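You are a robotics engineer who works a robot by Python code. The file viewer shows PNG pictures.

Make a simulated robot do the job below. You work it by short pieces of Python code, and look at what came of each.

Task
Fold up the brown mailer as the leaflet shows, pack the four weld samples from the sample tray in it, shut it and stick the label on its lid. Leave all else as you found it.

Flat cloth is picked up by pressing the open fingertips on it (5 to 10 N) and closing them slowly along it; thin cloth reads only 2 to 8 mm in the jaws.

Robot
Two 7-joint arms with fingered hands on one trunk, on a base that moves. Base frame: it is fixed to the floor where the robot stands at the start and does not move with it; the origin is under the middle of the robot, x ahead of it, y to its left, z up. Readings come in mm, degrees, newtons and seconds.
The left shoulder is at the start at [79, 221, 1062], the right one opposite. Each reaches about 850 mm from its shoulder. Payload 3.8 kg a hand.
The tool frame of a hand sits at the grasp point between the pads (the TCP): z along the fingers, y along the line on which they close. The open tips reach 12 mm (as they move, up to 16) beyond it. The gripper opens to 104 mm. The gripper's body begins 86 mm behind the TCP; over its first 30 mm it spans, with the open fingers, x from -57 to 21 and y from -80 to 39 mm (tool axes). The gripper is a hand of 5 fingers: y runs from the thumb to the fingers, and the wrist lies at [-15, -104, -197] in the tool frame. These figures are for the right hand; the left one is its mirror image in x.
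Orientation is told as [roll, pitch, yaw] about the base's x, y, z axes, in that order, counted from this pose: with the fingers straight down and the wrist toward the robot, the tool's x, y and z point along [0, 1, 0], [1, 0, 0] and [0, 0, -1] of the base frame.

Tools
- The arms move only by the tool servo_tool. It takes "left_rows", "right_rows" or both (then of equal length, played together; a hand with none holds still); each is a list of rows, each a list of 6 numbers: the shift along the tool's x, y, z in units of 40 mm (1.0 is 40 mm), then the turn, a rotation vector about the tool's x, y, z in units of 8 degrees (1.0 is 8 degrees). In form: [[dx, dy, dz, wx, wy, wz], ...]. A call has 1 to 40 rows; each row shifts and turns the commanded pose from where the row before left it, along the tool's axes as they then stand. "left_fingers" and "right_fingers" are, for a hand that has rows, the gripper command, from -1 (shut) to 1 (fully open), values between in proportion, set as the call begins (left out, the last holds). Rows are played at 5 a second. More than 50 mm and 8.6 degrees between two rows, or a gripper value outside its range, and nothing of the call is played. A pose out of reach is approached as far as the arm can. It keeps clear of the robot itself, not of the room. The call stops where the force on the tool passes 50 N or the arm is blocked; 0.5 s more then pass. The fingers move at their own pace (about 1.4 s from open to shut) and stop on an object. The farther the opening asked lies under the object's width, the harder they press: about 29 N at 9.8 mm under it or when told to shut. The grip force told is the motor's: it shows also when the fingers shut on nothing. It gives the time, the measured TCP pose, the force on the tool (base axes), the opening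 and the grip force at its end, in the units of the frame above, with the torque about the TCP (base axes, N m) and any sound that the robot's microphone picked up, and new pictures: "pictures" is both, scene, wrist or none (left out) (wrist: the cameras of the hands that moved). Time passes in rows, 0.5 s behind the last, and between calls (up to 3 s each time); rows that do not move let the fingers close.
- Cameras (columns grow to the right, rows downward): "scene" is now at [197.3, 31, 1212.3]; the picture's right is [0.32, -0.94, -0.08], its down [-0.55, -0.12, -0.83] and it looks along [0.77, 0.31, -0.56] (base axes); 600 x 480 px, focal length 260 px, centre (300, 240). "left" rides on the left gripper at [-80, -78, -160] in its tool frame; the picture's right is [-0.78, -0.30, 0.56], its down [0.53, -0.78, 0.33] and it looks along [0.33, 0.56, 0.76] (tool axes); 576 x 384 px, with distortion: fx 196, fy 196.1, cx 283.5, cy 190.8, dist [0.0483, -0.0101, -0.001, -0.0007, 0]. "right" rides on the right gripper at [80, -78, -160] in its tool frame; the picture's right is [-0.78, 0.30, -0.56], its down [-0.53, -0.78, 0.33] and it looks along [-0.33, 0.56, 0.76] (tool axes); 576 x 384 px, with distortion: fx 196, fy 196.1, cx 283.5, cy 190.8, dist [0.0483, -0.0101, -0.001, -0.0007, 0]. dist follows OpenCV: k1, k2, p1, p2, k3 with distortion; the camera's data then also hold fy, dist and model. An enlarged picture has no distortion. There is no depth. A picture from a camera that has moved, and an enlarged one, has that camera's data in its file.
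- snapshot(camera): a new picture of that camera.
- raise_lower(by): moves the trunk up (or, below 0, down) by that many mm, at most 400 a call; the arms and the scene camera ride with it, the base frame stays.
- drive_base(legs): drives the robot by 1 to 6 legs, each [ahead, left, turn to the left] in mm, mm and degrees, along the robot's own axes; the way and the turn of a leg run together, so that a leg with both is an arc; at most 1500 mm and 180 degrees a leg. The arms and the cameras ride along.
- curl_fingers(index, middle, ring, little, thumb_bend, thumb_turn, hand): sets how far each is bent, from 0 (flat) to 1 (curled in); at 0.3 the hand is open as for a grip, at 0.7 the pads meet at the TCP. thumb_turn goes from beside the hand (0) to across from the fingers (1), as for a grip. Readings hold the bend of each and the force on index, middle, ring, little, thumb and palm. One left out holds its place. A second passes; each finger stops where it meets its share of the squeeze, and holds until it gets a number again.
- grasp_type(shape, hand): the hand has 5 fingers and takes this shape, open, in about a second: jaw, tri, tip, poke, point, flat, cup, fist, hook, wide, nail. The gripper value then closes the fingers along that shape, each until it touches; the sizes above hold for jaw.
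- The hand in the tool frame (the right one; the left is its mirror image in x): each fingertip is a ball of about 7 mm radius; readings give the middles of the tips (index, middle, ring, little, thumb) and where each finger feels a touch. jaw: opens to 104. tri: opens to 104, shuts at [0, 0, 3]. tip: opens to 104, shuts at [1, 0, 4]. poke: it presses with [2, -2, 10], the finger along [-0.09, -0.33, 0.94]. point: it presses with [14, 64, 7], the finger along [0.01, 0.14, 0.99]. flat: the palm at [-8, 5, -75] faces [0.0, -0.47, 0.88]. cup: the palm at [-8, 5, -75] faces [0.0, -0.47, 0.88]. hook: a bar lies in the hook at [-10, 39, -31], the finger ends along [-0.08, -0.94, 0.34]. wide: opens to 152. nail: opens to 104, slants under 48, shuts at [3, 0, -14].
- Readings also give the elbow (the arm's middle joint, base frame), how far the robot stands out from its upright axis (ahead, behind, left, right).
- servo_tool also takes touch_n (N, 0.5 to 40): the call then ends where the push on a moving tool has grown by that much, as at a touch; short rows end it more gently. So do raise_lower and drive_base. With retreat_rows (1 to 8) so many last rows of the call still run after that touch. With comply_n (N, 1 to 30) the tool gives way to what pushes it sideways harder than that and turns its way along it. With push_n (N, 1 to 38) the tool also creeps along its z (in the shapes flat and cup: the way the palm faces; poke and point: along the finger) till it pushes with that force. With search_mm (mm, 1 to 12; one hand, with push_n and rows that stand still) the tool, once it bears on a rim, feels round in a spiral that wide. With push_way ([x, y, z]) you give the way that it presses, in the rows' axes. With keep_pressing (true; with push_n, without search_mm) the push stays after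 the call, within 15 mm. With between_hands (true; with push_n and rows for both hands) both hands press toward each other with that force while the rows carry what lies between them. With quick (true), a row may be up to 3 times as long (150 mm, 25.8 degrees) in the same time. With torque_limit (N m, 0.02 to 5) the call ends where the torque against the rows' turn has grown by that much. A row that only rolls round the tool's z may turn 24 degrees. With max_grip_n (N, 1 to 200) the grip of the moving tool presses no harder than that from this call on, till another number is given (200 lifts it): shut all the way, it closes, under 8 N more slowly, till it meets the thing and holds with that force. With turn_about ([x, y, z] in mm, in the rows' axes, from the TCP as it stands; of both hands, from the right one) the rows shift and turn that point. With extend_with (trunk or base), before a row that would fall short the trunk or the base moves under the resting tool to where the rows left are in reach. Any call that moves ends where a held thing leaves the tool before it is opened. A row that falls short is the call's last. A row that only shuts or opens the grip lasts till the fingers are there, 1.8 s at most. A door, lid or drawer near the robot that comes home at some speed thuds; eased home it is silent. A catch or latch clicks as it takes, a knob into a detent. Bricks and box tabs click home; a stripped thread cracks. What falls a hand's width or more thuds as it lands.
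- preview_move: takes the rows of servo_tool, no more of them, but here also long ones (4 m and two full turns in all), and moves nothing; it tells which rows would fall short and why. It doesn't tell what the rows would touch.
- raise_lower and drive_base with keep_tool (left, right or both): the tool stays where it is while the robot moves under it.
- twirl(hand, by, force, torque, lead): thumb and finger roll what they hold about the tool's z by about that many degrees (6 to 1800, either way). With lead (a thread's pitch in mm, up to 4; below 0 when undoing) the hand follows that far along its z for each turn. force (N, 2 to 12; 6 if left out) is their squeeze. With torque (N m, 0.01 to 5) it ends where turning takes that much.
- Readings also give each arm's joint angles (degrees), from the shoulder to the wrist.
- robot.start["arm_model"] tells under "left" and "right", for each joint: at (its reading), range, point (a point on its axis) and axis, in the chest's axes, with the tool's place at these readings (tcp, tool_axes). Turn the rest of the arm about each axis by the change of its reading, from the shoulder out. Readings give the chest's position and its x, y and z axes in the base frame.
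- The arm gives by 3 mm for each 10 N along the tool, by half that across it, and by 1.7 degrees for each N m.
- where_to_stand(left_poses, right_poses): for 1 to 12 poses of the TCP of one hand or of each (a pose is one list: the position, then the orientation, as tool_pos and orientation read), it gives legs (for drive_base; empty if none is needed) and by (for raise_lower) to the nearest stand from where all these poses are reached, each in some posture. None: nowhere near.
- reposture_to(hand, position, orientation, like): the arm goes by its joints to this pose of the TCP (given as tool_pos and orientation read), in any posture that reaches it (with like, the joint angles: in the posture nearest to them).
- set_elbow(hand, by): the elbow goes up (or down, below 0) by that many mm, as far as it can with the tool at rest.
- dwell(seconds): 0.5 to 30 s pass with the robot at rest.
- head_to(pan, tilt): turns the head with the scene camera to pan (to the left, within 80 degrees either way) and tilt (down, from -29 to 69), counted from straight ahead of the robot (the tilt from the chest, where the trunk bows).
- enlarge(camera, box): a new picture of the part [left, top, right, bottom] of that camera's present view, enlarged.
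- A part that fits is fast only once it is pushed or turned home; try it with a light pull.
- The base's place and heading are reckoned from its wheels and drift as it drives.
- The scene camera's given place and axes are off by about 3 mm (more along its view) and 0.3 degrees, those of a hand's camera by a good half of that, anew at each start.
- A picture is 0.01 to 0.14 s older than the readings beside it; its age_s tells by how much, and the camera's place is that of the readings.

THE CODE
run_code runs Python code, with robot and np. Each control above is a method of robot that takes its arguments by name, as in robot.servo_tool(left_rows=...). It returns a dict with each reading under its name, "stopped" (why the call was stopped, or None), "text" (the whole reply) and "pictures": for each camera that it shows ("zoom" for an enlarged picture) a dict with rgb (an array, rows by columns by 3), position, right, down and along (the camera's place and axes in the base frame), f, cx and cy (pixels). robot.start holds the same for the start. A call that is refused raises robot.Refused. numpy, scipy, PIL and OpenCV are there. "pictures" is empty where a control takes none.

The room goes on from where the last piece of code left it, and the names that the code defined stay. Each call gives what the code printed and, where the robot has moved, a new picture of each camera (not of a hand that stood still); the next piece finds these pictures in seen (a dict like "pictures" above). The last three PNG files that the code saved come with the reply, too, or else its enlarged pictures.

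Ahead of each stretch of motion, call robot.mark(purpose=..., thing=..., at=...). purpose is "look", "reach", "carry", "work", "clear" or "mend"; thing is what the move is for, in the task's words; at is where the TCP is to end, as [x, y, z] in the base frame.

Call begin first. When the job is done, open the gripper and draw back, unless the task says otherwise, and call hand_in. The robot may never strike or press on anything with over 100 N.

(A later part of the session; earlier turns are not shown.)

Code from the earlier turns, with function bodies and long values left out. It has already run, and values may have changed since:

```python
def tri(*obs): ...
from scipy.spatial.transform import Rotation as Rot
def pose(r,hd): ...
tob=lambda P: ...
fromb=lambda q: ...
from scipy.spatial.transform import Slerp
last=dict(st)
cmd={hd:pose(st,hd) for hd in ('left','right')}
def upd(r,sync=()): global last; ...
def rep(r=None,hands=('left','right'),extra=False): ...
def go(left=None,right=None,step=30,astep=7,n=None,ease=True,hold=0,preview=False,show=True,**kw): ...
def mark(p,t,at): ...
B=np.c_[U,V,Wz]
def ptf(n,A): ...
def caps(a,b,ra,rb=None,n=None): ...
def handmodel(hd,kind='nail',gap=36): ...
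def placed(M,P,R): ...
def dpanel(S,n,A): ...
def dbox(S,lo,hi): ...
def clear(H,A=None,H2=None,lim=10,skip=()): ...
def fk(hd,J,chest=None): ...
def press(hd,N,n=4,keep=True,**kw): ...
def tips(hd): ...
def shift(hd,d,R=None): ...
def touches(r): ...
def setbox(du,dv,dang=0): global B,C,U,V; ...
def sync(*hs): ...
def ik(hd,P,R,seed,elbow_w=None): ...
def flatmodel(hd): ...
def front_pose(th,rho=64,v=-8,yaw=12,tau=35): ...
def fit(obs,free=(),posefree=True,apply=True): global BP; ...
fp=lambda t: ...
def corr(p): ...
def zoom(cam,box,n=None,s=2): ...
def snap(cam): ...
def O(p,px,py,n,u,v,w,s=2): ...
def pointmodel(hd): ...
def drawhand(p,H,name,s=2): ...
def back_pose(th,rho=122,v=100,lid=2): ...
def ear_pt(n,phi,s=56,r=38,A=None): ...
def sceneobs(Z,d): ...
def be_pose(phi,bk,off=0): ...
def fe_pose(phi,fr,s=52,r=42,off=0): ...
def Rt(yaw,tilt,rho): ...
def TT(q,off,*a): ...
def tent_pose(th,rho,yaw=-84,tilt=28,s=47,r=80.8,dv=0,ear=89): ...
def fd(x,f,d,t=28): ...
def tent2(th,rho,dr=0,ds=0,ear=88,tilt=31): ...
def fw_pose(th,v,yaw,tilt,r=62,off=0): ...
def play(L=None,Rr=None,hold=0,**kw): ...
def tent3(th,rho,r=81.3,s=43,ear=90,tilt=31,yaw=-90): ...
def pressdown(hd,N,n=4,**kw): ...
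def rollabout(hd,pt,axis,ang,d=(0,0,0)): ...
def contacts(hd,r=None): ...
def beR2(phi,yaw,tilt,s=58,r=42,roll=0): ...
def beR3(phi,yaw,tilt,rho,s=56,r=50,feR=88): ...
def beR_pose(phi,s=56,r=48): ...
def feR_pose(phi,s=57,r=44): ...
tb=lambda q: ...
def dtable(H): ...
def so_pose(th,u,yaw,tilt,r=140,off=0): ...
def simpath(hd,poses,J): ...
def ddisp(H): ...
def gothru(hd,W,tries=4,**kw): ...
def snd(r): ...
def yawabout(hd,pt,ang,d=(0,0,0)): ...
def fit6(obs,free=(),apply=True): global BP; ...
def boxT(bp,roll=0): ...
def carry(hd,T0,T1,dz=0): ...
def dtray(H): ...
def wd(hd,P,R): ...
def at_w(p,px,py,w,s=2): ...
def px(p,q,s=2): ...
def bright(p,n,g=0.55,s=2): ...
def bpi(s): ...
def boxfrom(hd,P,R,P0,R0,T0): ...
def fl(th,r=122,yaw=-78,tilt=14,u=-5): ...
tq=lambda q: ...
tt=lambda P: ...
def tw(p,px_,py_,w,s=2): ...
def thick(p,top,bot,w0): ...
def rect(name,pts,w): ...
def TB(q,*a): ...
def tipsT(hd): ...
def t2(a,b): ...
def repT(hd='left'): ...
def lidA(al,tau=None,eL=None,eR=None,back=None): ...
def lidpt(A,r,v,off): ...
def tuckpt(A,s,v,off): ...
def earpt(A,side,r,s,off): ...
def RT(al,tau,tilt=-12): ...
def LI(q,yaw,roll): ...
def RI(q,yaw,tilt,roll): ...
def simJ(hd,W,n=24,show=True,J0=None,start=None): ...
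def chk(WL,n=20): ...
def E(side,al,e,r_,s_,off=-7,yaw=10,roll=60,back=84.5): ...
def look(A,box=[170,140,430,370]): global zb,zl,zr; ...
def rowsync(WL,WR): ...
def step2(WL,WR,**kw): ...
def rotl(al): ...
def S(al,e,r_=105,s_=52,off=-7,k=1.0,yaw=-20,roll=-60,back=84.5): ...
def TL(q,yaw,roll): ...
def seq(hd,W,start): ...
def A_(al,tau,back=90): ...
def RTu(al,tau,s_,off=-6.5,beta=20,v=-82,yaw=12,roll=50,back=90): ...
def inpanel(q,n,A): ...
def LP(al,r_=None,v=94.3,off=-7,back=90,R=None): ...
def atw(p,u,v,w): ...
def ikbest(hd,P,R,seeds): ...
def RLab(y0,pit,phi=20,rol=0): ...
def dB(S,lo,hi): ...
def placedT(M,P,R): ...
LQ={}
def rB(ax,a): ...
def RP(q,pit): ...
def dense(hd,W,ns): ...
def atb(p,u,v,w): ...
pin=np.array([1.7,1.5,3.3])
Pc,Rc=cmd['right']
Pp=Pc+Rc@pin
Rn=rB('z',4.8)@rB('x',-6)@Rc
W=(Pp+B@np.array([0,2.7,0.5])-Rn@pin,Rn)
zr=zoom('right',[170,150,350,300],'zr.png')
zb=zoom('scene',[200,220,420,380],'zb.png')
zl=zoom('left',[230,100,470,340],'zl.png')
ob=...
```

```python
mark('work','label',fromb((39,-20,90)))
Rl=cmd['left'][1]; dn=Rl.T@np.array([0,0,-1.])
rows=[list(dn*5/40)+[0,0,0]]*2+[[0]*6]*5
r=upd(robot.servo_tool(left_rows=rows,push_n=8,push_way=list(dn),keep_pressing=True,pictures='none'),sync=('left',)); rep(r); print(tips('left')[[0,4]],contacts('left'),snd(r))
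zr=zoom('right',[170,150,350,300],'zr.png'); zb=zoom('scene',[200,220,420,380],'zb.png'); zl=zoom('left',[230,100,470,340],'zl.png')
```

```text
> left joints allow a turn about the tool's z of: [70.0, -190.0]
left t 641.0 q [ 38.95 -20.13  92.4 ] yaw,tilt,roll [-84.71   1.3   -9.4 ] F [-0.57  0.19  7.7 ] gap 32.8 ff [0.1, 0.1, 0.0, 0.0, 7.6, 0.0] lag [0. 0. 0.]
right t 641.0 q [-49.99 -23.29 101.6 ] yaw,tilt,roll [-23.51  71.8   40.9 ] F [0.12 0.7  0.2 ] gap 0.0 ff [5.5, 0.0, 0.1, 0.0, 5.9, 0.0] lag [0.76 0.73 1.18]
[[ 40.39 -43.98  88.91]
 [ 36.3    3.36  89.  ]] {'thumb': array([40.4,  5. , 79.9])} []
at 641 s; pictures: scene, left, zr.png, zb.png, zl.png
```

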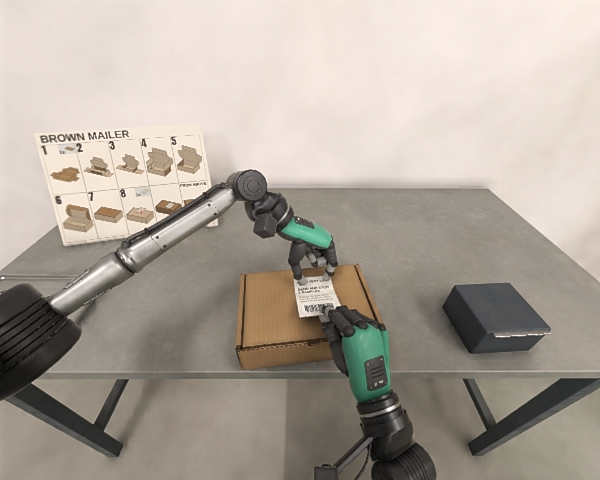

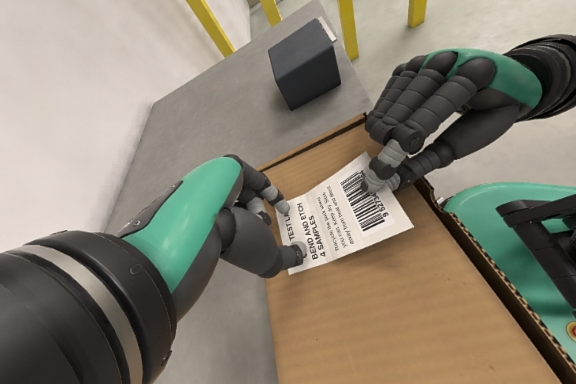

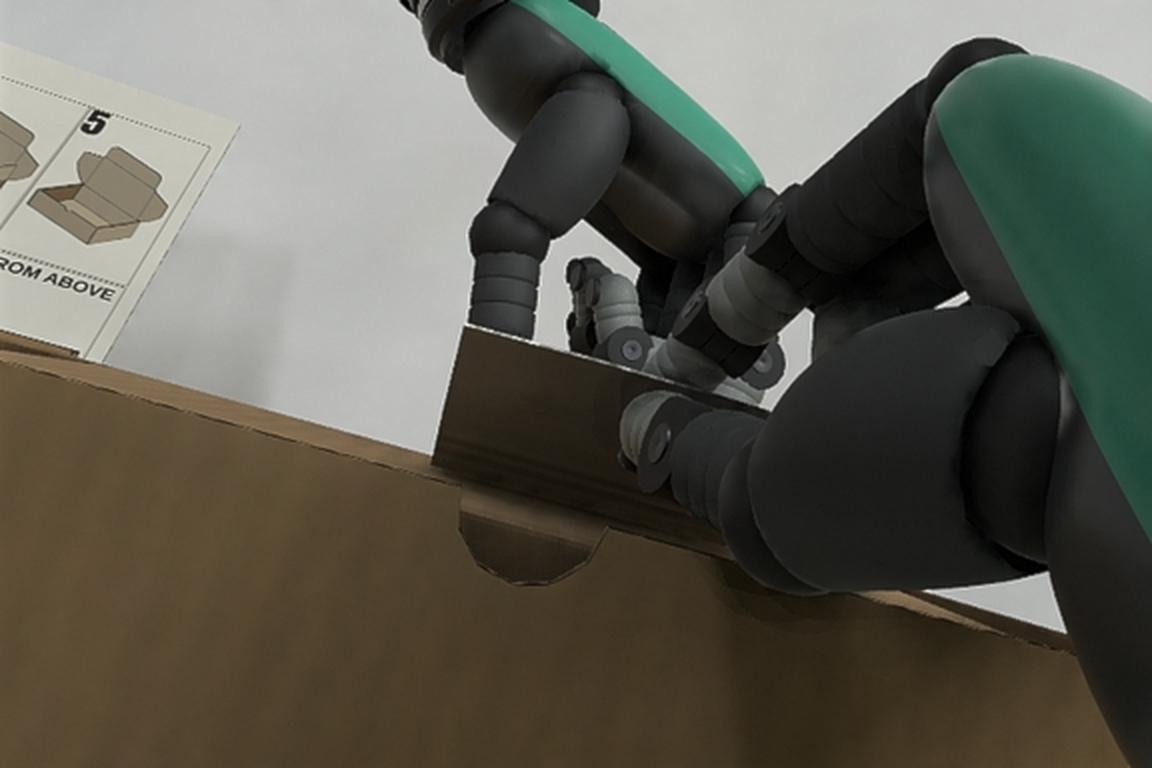

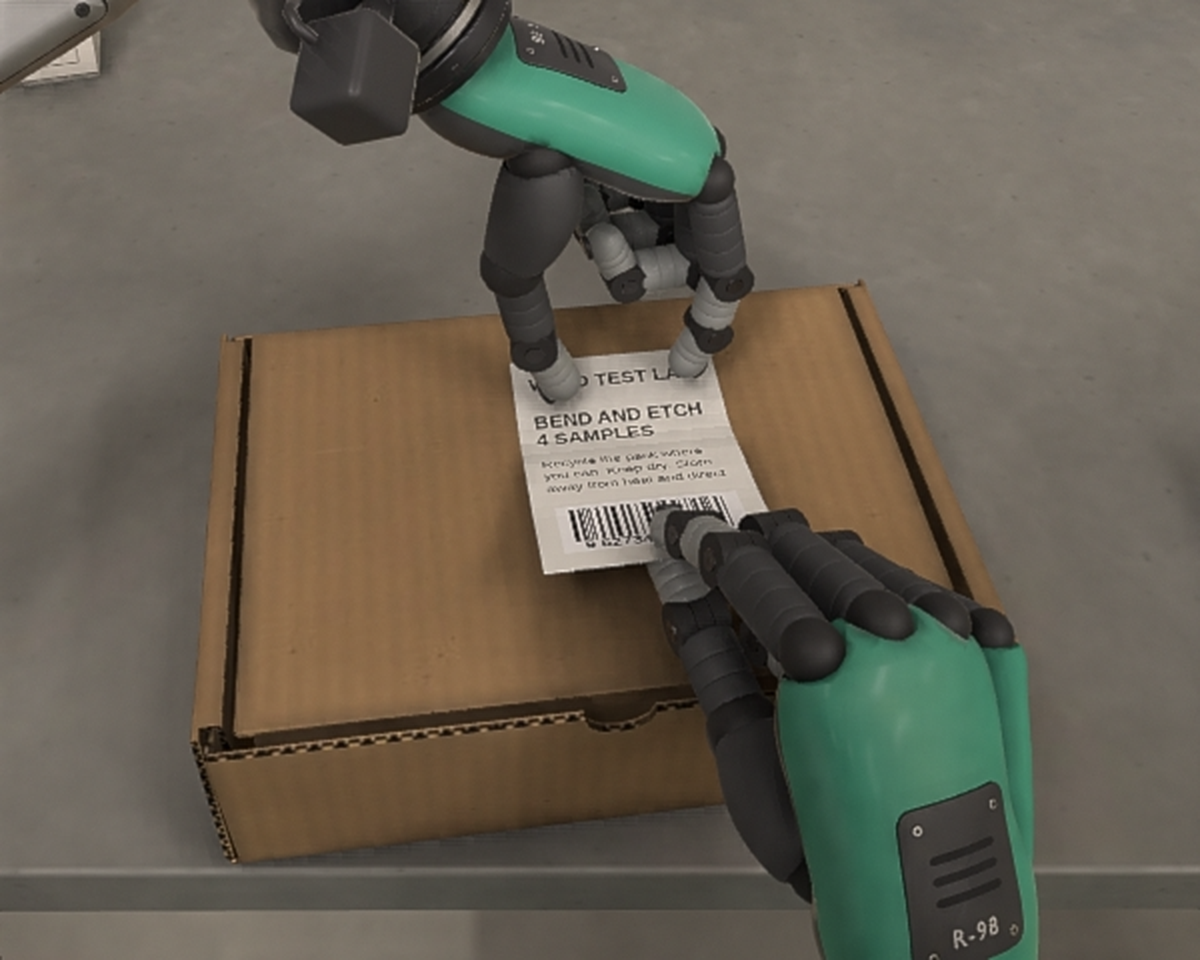

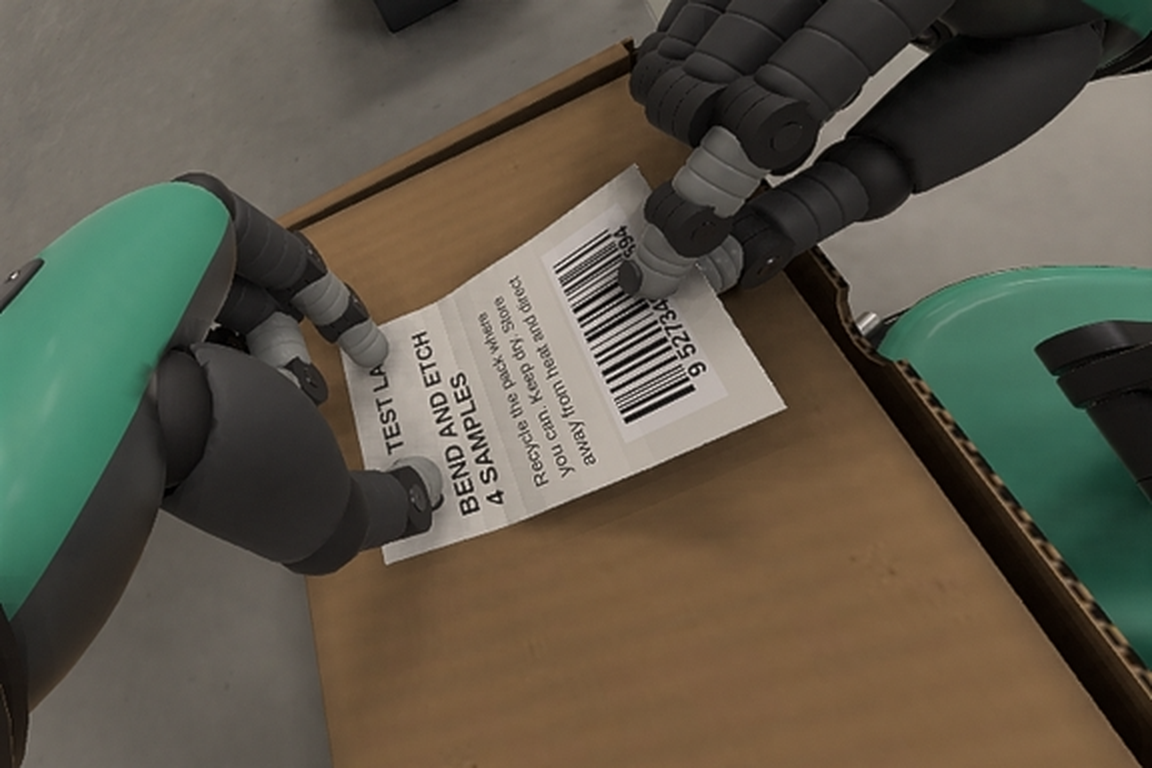

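```python
Pc,Rc=cmd['right']
W=[(Pc+B@np.array([0,0,4]),Rc),(Pc+B@np.array([-12,-2,6]),Rc),(Pc+B@np.array([-45,-14,14]),Rc),(fromb((-135,-130,130)),RLab(5,8,22,0))]
M2=handmodel('right','tip',9)
for w in W:
    H=placed(M2,*w); print({k:round(float(dB(S,(-88,-128,0),(83,128,81))),1) for k,S in H.items()},wd('right',*w))
Wd=dense('right',W,(2,2,2,4))
rows=seq('right',Wd,cmd['right']); t=robot.preview_move(right_rows=rows)['text']; print(t[:300])
if t.startswith('every'):
    mark('clear','label',W[-1][0])
    r=upd(robot.servo_tool(right_rows=rows,right_fingers=-0.82,pictures='none')); cmd['right']=pose(last,'right') if r['stopped'] else W[-1]; rep(r); print(snd(r))
    zb=zoom('scene',[200,220,420,380],'zb.png'); zl=zoom('left',[230,100,470,340],'zl.png')
```

```text
{'wrist': 60.4, 'cam': 135.5, 'palm': 36.8, 'thumb': 6.9, 'index': 29.2, 'others': 16.2} 341
{'wrist': 72.4, 'cam': 147.5, 'palm': 47.6, 'thumb': 8.9, 'index': 31.2, 'others': 21.3} 332
{'wrist': 105.6, 'cam': 180.5, 'palm': 78.3, 'thumb': 18.1, 'index': 39.2, 'others': 45.6} 307
{'wrist': 148.8, 'cam': 215.4, 'palm': 134.2, 'thumb': 52.3, 'index': 66.8, 'others': 88.6} 306
every row is in reach
right fingertips at the last pose, as now bent (base frame): [[500.0, 148.0, 934.0], [457.0, 102.0, 933.0], [461.0, 85.0, 932.0], [464.0, 72.0, 931.0], [497.0, 147.0, 925.0]]
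  > right joints allow a turn about the tool's z of: [60.0, -100.0]
left t 644.1 q [ 38.51 -19.87  92.5 ] yaw,tilt,roll [-84.71   1.4   -9.5 ] F [-2.09  0.06  7.3 ] gap 34.3 ff [0.1, 0.0, 0.0, 0.1, 7.9, 0.0] lag [ 0.44 -0.25 -0.1 ]
right t 644.1 q [-133.98 -129.45  130.3 ] yaw,tilt,roll [-2.61 82.   22.8 ] F [-0.41 -0.29  0.5 ] gap 9.6 ff [0.1, 0.0, 0.0, 0.1, 0.8, 0.0] lag [-1.02 -0.55 -0.3 ]
[]
at 644 s; pictures: scene, right, zb.png, zl.png
```

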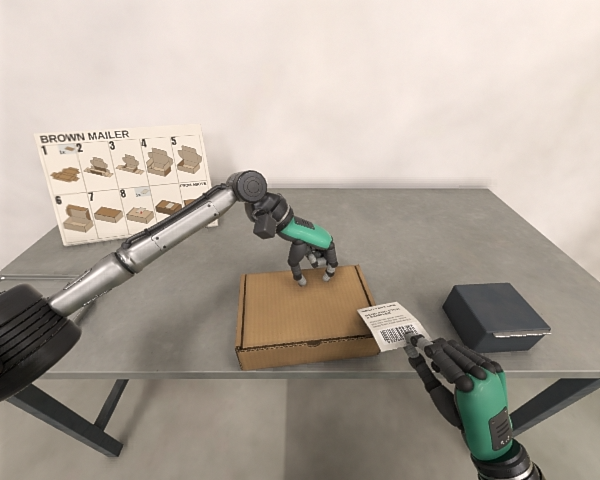

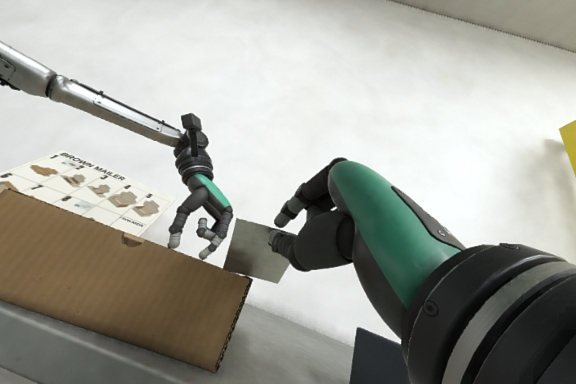

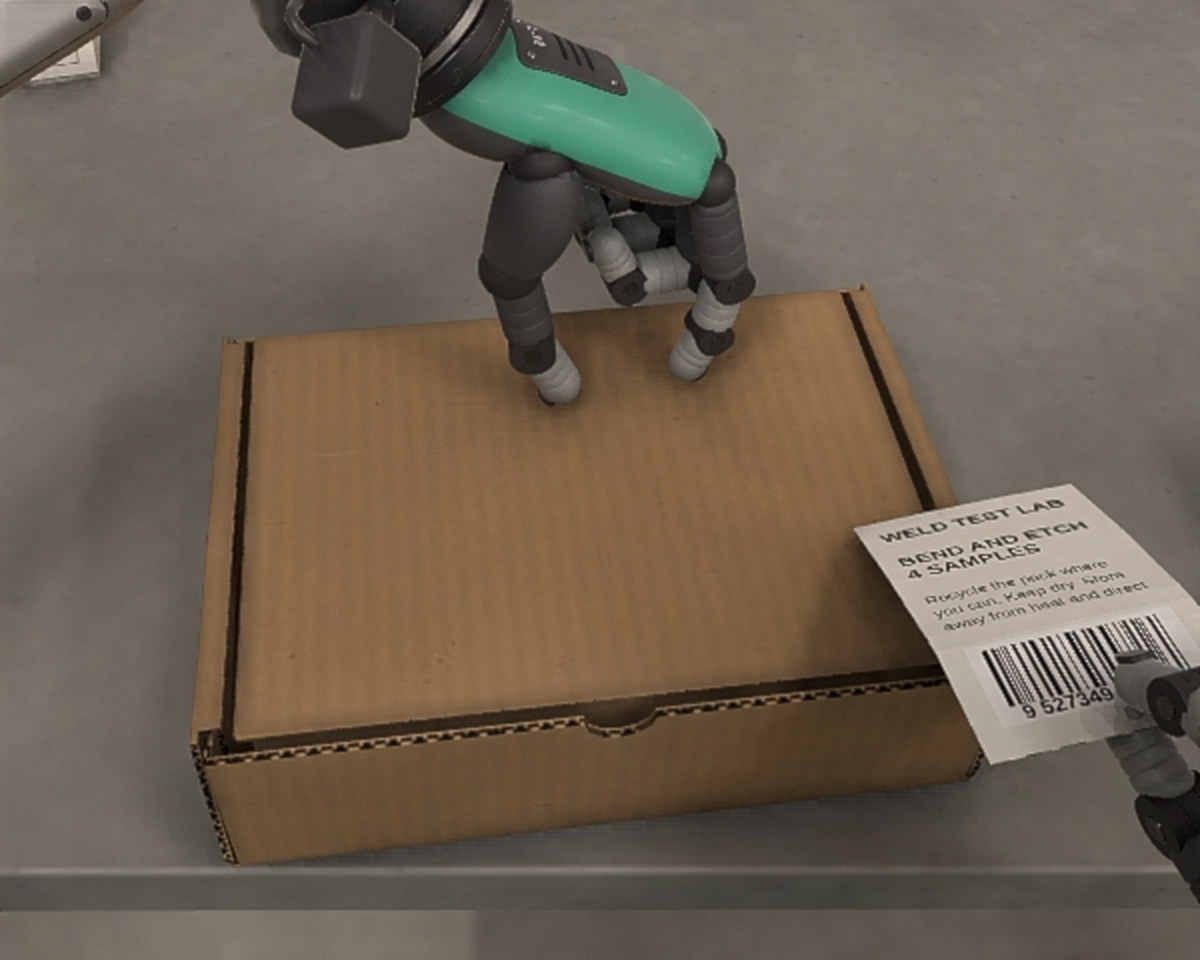

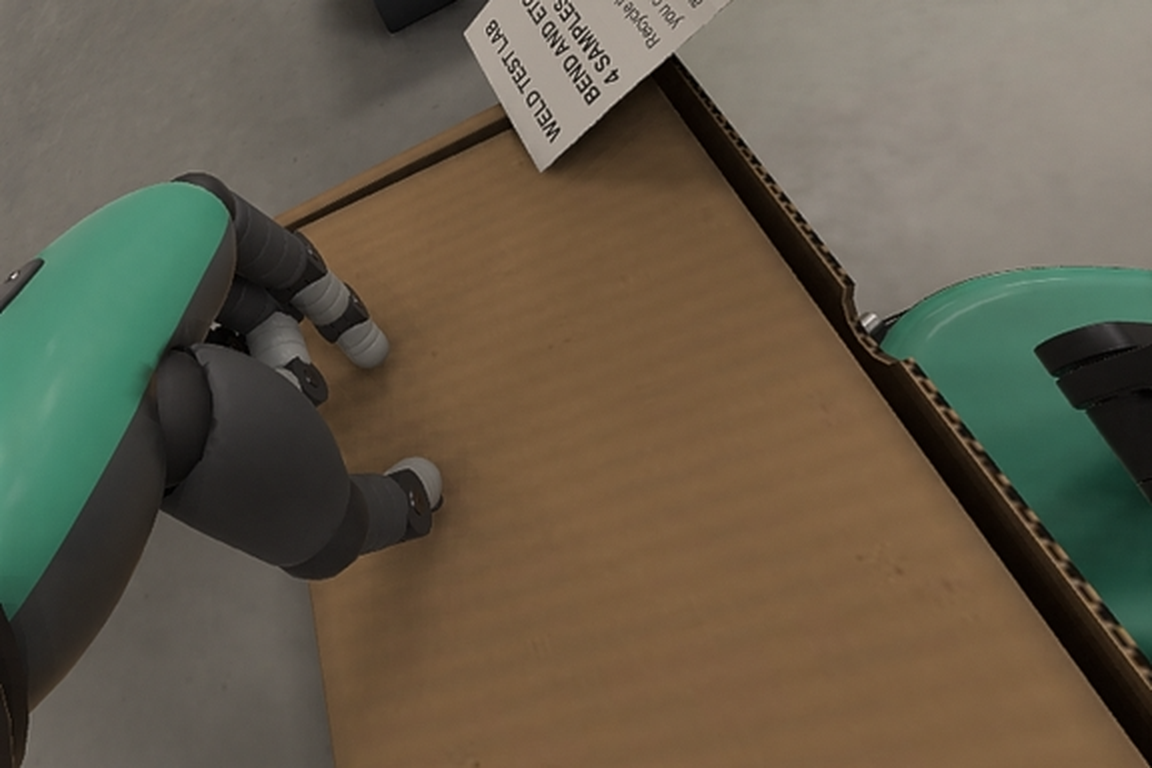

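```python
print(last['right_touch'],last['right_fingertips'],last['right_finger forces'],last['right_ft_force'],last['left_touch'],last['left_fingertips'])
zr=zoom('right',[170,150,350,300],'zr.png'); zd=zoom('scene',[340,280,460,376],'zd.png'); zl=zoom('left',[280,20,440,160],'zl.png')
```

```text
[None, None, None, None, [2.3, -2.8, 3.2]] [[0.7, 9.7, 3.9], [-9.1, -1.2, -57.6], [-25.6, -4.5, -64.8], [-36.5, -4.9, -70.3], [1.8, -9.7, 1.8]] [0.1, 0.0, 0.0, 0.1, 0.8, 0.0] [-0.3, -0.4, 0.5] [None, None, None, None, [5.9, -27.2, 11.5]] [[-0.1, 23.8, 4.1], [8.5, -3.9, -46.9], [25.0, -7.2, -54.0], [36.0, -9.0, -61.9], [-0.6, -25.1, 3.0]]
at 644 s; pictures: zr.png, zd.png, zl.png
```

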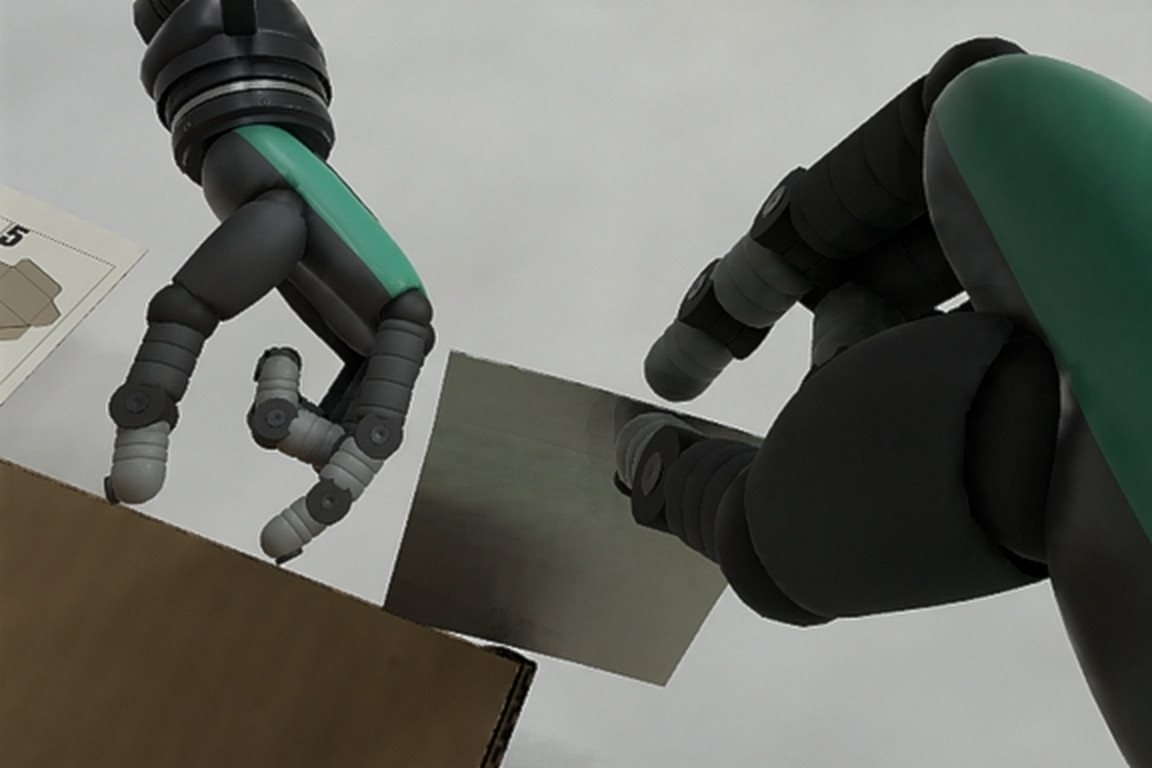

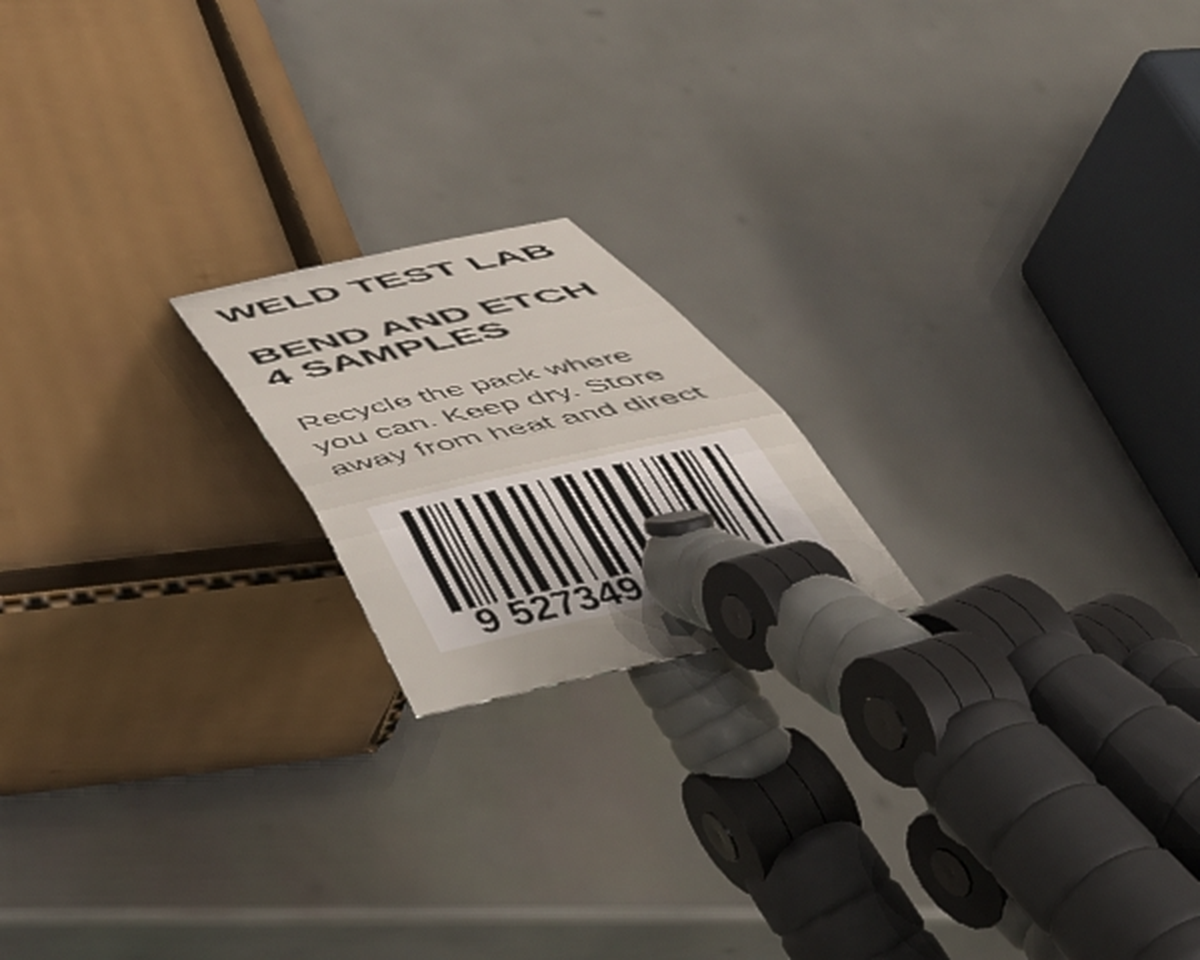

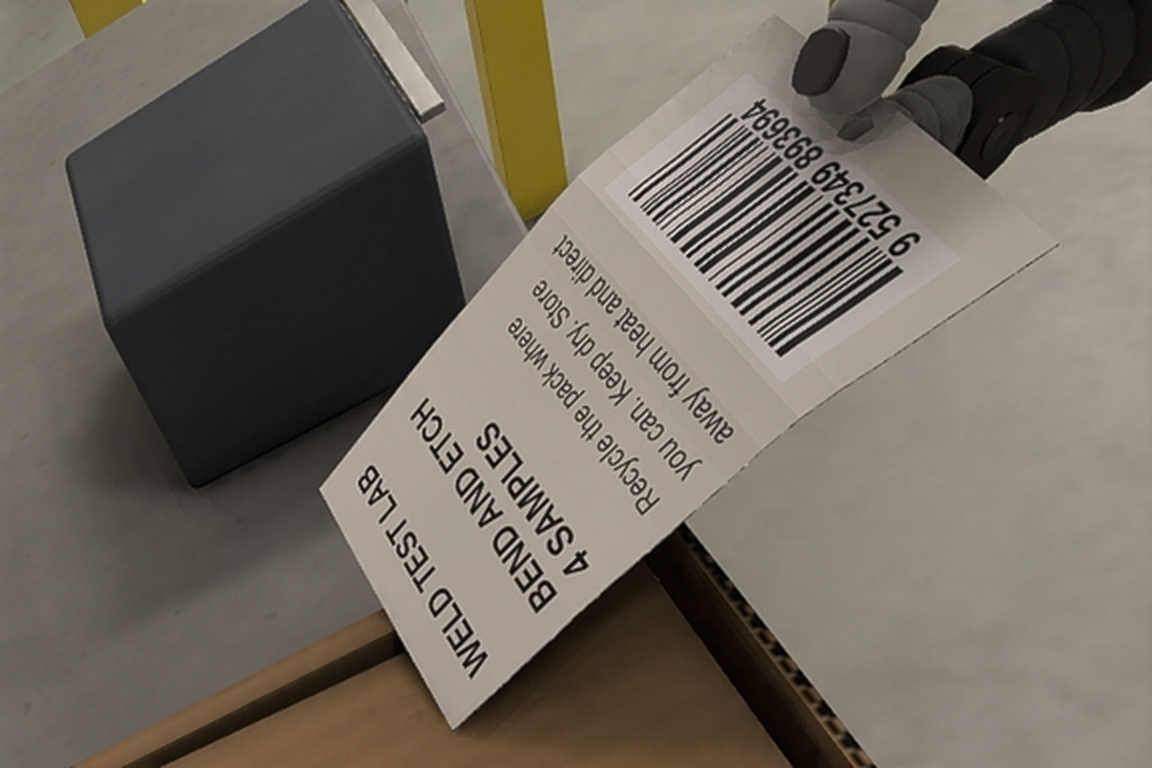

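```python
ob={'FL':[(zd,169,299),(zr,384,607),(zl,453,729)],'FR':[(zd,567,218),(zr,665,686),(zl,319,489)],'NL':[(zd,417,717),(zr,451,351),(zl,1059,245)],'H1L':[(zd,313,507),(zl,803,415)],'H1R':[(zd,783,409),(zl,581,172)]}
for k,o in ob.items():
    X,e=tri(*[(p,u/2,v/2) for p,u,v in o]); LQ[k]=X; print(k,tob(X).round(1),e)
p,R=pose(last,'right'); pin=np.array([2.3,-2.8,3.2]); Pp=p+R@pin; print(tob(Pp))
Q={k:(LQ[k]-Pp)@B for k in ob}; print({k:v.round(1).tolist() for k,v in Q.items()})
e=Q['FL']-Q['FR']; print('yaw',np.degrees(np.arctan2(-e[0],e[1])),'roll',np.degrees(np.arctan2(e[2],e[1])))
a=Q['H1L']-Q['NL']; b=Q['FL']-Q['H1L']; print('pitch near',np.degrees(np.arctan2(-a[2],a[0])),'rest',np.degrees(np.arctan2(-b[2],b[0])), np.degrees(np.arctan2((Q['FL']-Q['NL'])[1],(Q['FL']-Q['NL'])[0])))
for q in ((34,86,130),(34,86,95),(-45,86,80)):
    Rr=Rt(-90,14,0); print(wd('left',fromb(q),Rr),ikbest('left',fromb(q),Rr,[last['left_joint angles']]))
```

```text
FL [-34.2 -89.4  78.7] [1.0, 1.2, 0.7]
FR [ -31.  -164.8   85.3] [1.1, 0.8, 0.7]
NL [-135.8  -88.7  121.1] [0.7, 0.9, 0.5]
H1L [-99.3 -86.1 116.4] [0.2, 0.2]
H1R [ -96.7 -161.   124. ] [0.5, 0.5]
[-132.18 -126.17  127.24]
{'FL': [98.0, 36.8, -48.5], 'FR': [101.2, -38.6, -41.9], 'NL': [-3.7, 37.4, -6.1], 'H1L': [32.9, 40.0, -10.9], 'H1R': [35.5, -34.8, -3.2]}
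yaw 2.4468885904790705 roll -5.006860695722125
pitch near 7.409917085111958 rest 30.04884013601029 -0.36925424207273405
437 [(np.float64(0.0), [59.0, 45.0, -45.0, 102.0, 98.0, -69.0, -42.0], [-178.0, 455.0, 205.0], 42)]
441 [(np.float64(0.0), [56.0, 45.0, -46.0, 101.0, 97.0, -66.0, -45.0], [-186.0, 456.0, 195.0], 43)]
367 [(np.float64(0.0), [50.0, 56.0, -49.0, 119.0, 96.0, -56.0, -38.0], [-223.0, 499.0, 206.0], 25)]
at 644 s; pictures: none, as the robot has not moved
```

```python
D=rB('z',-2.3)@rB('x',5)
Q={k:(D@(LQ[k]-Pp))@B for k in ob}; print({k:v.round(1).tolist() for k,v in Q.items()})
vc=(Q['FL'][1]+Q['FR'][1]+Q['H1L'][1]+Q['H1R'][1])/4; vv=-20-vc
def RP(q,pit):
    Rr=rB('y',pit)@D@R; return (fromb(q)-Rr@pin,Rr)
WR=[RP((-126,-120,141),0),RP((-75,-50,140),0),RP((-46,vv,131),0),RP((-47,vv,116),5),RP((-52,vv,102.5),9)]
M2=handmodel('right','tip',6)
for w in WR:
    H=placed(M2,*w); print(tob(w[0]).round(1),{k:round(float(dB(S,(-88,-128,0),(83,128,81))),1) for k,S in H.items()},wd('right',*w))
RF=Rt(-90,14,0); Pl,Rl=cmd['left']
sl=Slerp([0,1],Rot.from_matrix([Rl,RF]))
WL=[(Pl+B@np.array([0,2,16]),Rl),(fromb((36,40,122)),sl(0.55).as_matrix()),(fromb((34,84,112)),RF),(fromb((34,86,100)),RF),(fromb((34,86,97)),RF)]
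ns=(2,3,2,2,2)
H=placed(handmodel('left','tip',33),*WL[-1]); print({k:round(float(dB(S,(-88,-128,0),(83,128,81))),1) for k,S in H.items()})
print('flat tip approx',tob(WL[-1][0]+RF@np.array([10,106,-20])))
mark('mend','label',WR[-1][0])
r=step2(dense('left',WL,ns),dense('right',WR,ns),pictures='none')
zb=zoom('scene',[200,220,420,380],'zb.png'); zr=zoom('right',[170,150,350,300],'zr.png'); zl=zoom('left',[230,60,470,300],'zl.png')
```

```text
{'FL': [99.5, 36.9, -45.1], 'FR': [99.7, -38.9, -45.1], 'NL': [-2.1, 37.9, -2.8], 'H1L': [34.5, 39.5, -7.3], 'H1R': [34.1, -35.8, -6.3]}
[-127.9 -123.5  143.8] {'wrist': 139.7, 'cam': 207.1, 'palm': 131.8, 'thumb': 58.3, 'index': 73.9, 'others': 90.3} 298
[-76.9 -53.5 142.8] {'wrist': 82.4, 'cam': 155.4, 'palm': 72.7, 'thumb': 43.3, 'index': 64.5, 'others': 54.6} 321
[-47.9 -23.9 133.8] {'wrist': 52.8, 'cam': 126.4, 'palm': 43.1, 'thumb': 26.7, 'index': 55.5, 'others': 36.0} 349
[-48.7 -23.9 118.9] {'wrist': 57.3, 'cam': 132.0, 'palm': 41.0, 'thumb': 18.5, 'index': 40.2, 'others': 25.8} 342
[-53.5 -23.9 105.5] {'wrist': 64.3, 'cam': 139.7, 'palm': 40.1, 'thumb': 7.0, 'index': 26.5, 'others': 17.5} 337
{'wrist': 103.4, 'cam': 153.2, 'palm': 86.9, 'thumb': 0.9, 'index': 11.8, 'others': 42.0}
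flat tip approx [ 44.   -12.01 142.05]
  > left joints allow a turn about the tool's z of: [140.0, -190.0]
  > right joints allow a turn about the tool's z of: [20.0, -100.0]
left t 647.1 q [34.46 87.47 96.9 ] yaw,tilt,roll [-90.01  14.1   -0.2 ] F [0.31 0.95 8.7 ] gap 33.5 ff [0.0, 0.1, 0.0, 0.0, 9.8, 0.1] lag [-0.46 -1.47  0.1 ]
right t 647.1 q [-54.35 -24.38 103.2 ] yaw,tilt,roll [-18.91  72.3   36.4 ] F [-0.73  0.35  0.9 ] gap 8.2 ff [0.0, 0.1, 0.0, 0.1, 1.2, 0.0] lag [0.86 0.48 2.33]
[34.34 63.39 98.72] [-48.17 -23.45 111.61] {'thumb': array([ 29.9, 109.5,  80.6])} {'thumb': array([-53.9, -21.7, 100. ])} []
at 647 s; pictures: scene, right, left, zb.png, zr.png, zl.png
```

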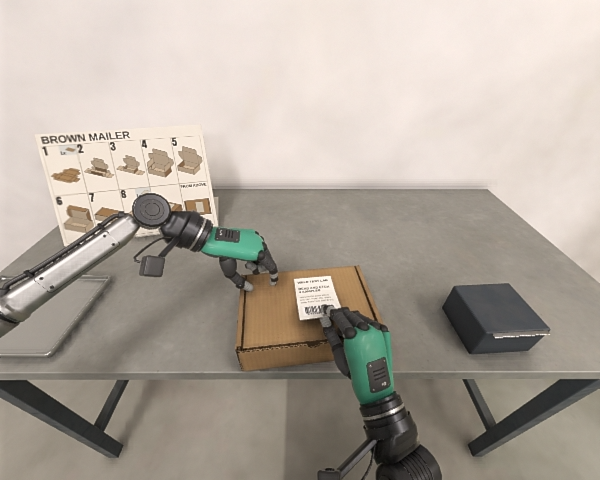

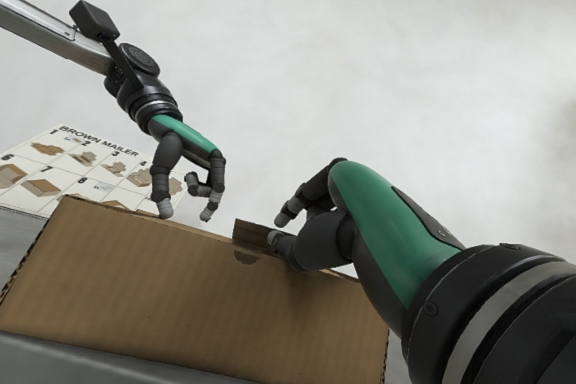

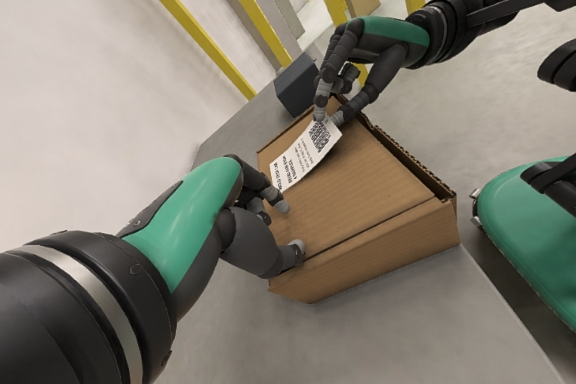

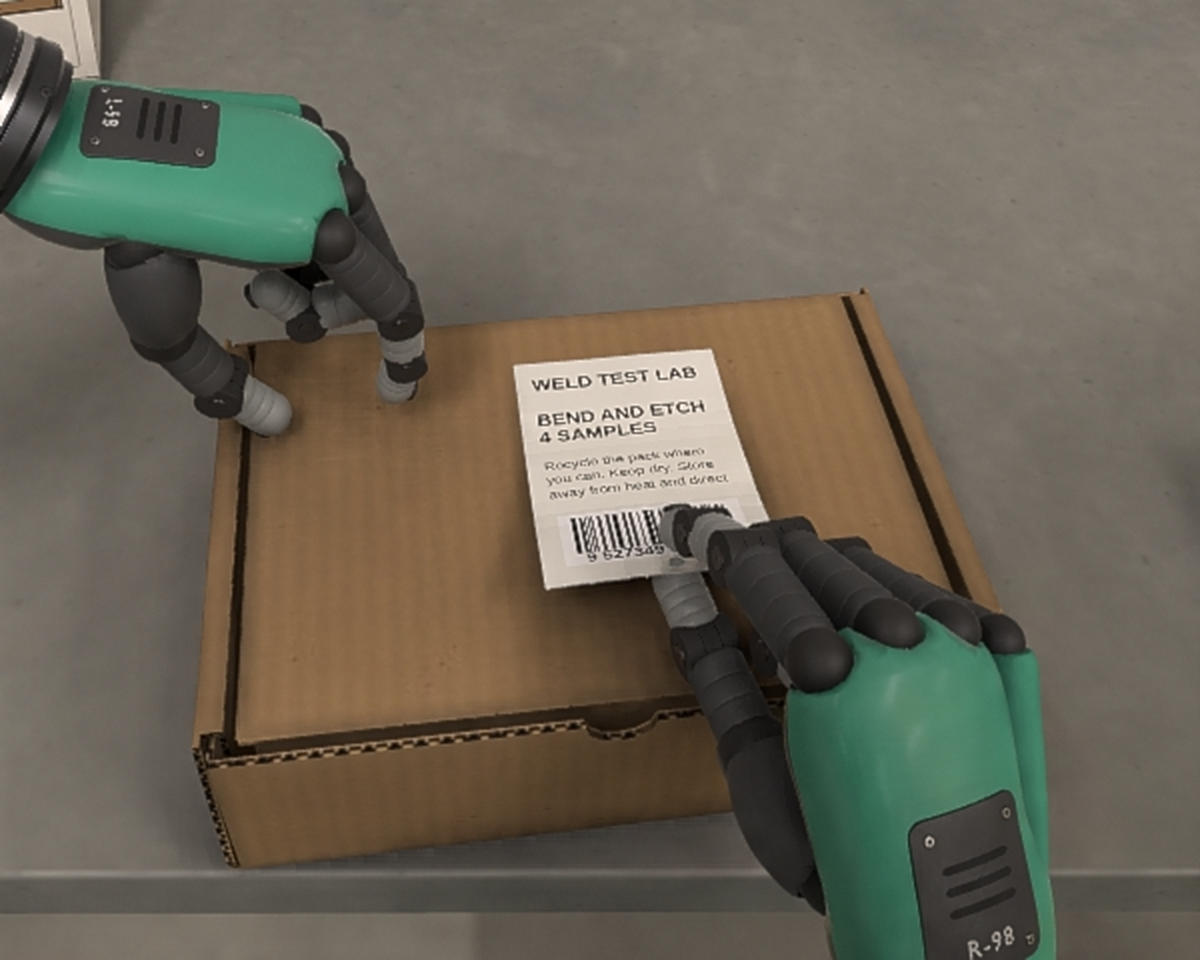

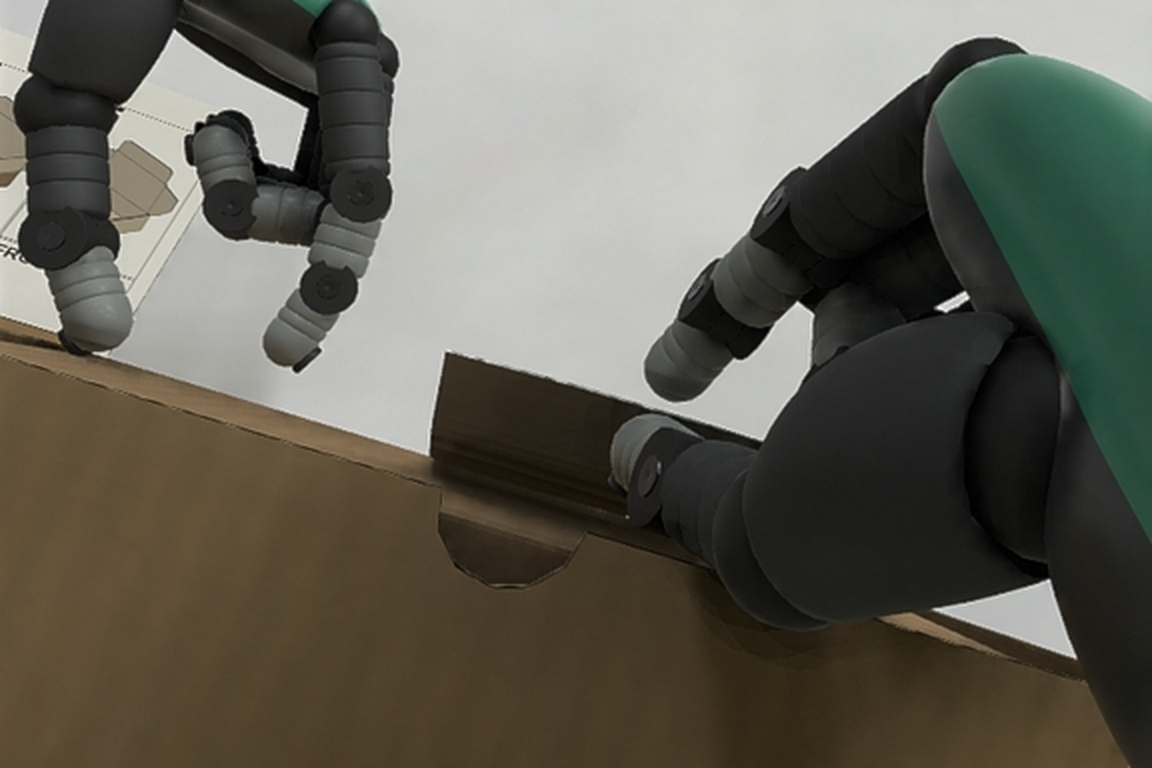

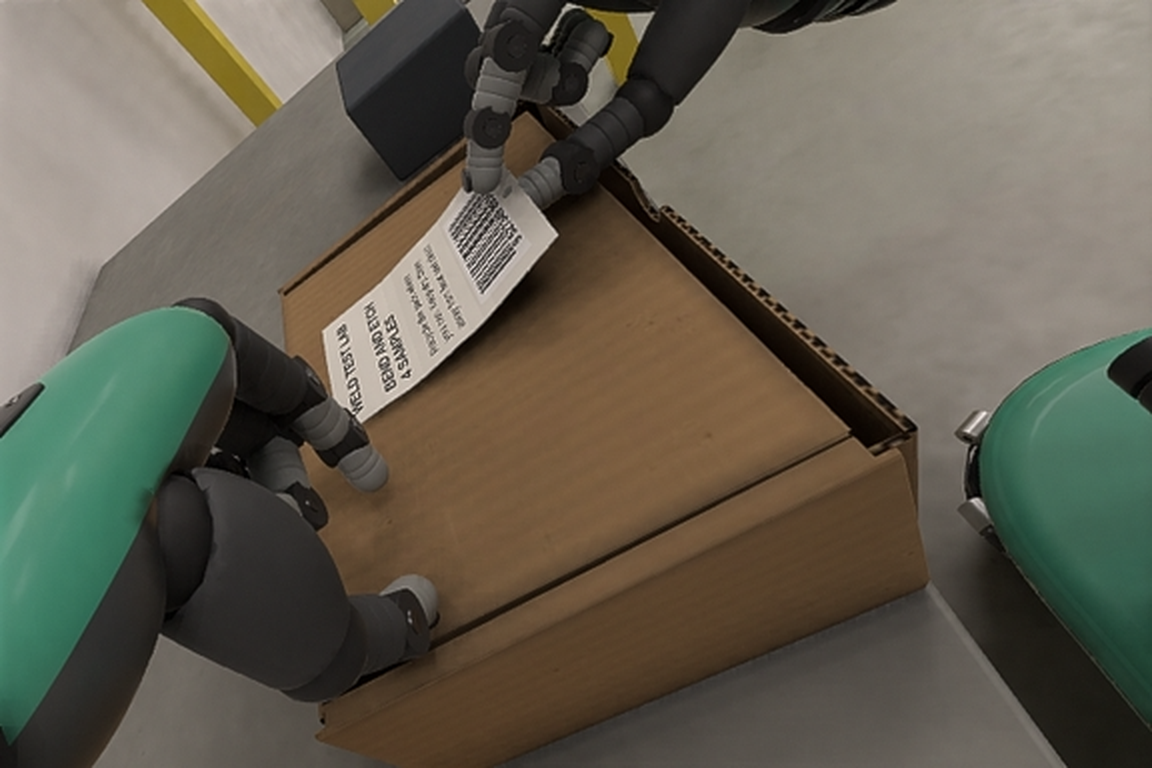

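```python
print('FL',atb(zb,514,365,80),'FR',atb(zb,712,349,80),[atb(zb,*p,80) for p in ((237,742),(841,295),(255,345))])
X,e=tri((zb,547/2,589/2),(zl,558/2,235/2),(zr,447/2,353/2)); print('NL',tob(X),e)
mark('reach','label',fromb((34,86,117)))
r=go(left=[(fromb((34,86,117)),RF)],n=2,pictures='none',show=False)
r=upd(robot.grasp_type(shape='flat',hand='left')); rep(r,extra=True); print(tips('left'))
zb=zoom('scene',[180,200,420,380],'zb.png'); zr=zoom('right',[130,120,350,300],'zr.png')
```

```text
FL [56.33 16.8  80.  ] FR [ 55.18 -58.84  80.  ] [array([-81.71, 113.51,  80.  ]), array([  77.4 , -115.81,   80.  ]), array([ 78.69, 113.82,  80.  ])]
NL [-54.99  18.    98.52] [1.0, 0.9, 0.5]
left t 649.0 q [ 34.21  86.08 110.9 ] yaw,tilt,roll [-90.01  14.4   -0.5 ] F [-0.63 -0.    0.8 ] gap 96.4 ff [0.0, 0.0, 0.0, 0.0, 0.0, 0.0] lag [-0.21 -0.08  6.1 ]
   tips [[-12.0, 94.2, -21.6], [11.0, 99.9, -13.8], [34.7, 91.3, -18.3], [56.1, 69.2, -30.5], [-45.0, 54.9, -46.8]] bend [0.02, 0.05, 0.06, 0.08, 0.33, 0.12] 
   J [57.1, 45.6, -45.6, 101.6, 98.7, -67.1, -44.0] elbow [-181.26  457.63  202.1 ]
right t 649.0 q [-52.1  -24.91 102.8 ] yaw,tilt,roll [-18.71  72.2   36.4 ] F [-0.06 -0.19  0.2 ] gap 6.8 ff [0.0, 0.0, 0.0, 0.1, 0.7, 0.1] lag [-1.38  1.01  2.73]
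   tips [[0.7, 9.7, 3.9], [-9.1, -1.2, -57.6], [-25.6, -4.5, -64.8], [-36.5, -4.9, -70.3], [1.8, -10.4, 3.2]] bend [0.68, 1.0, 1.0, 1.0, 0.69, 1.0] 
   J [-22.6, 14.7, -22.3, 125.4, 18.1, 22.5, -8.3] elbow [-569.88 -199.11   74.6 ]
[[ 22.38   0.24 155.35]
 [ 45.31  -7.28 149.02]
 [ 69.05   2.11 151.04]
 [ 90.56  26.5  157.18]
 [-10.39  44.65 170.26]]
at 649 s; pictures: scene, left, zb.png, zr.png
```

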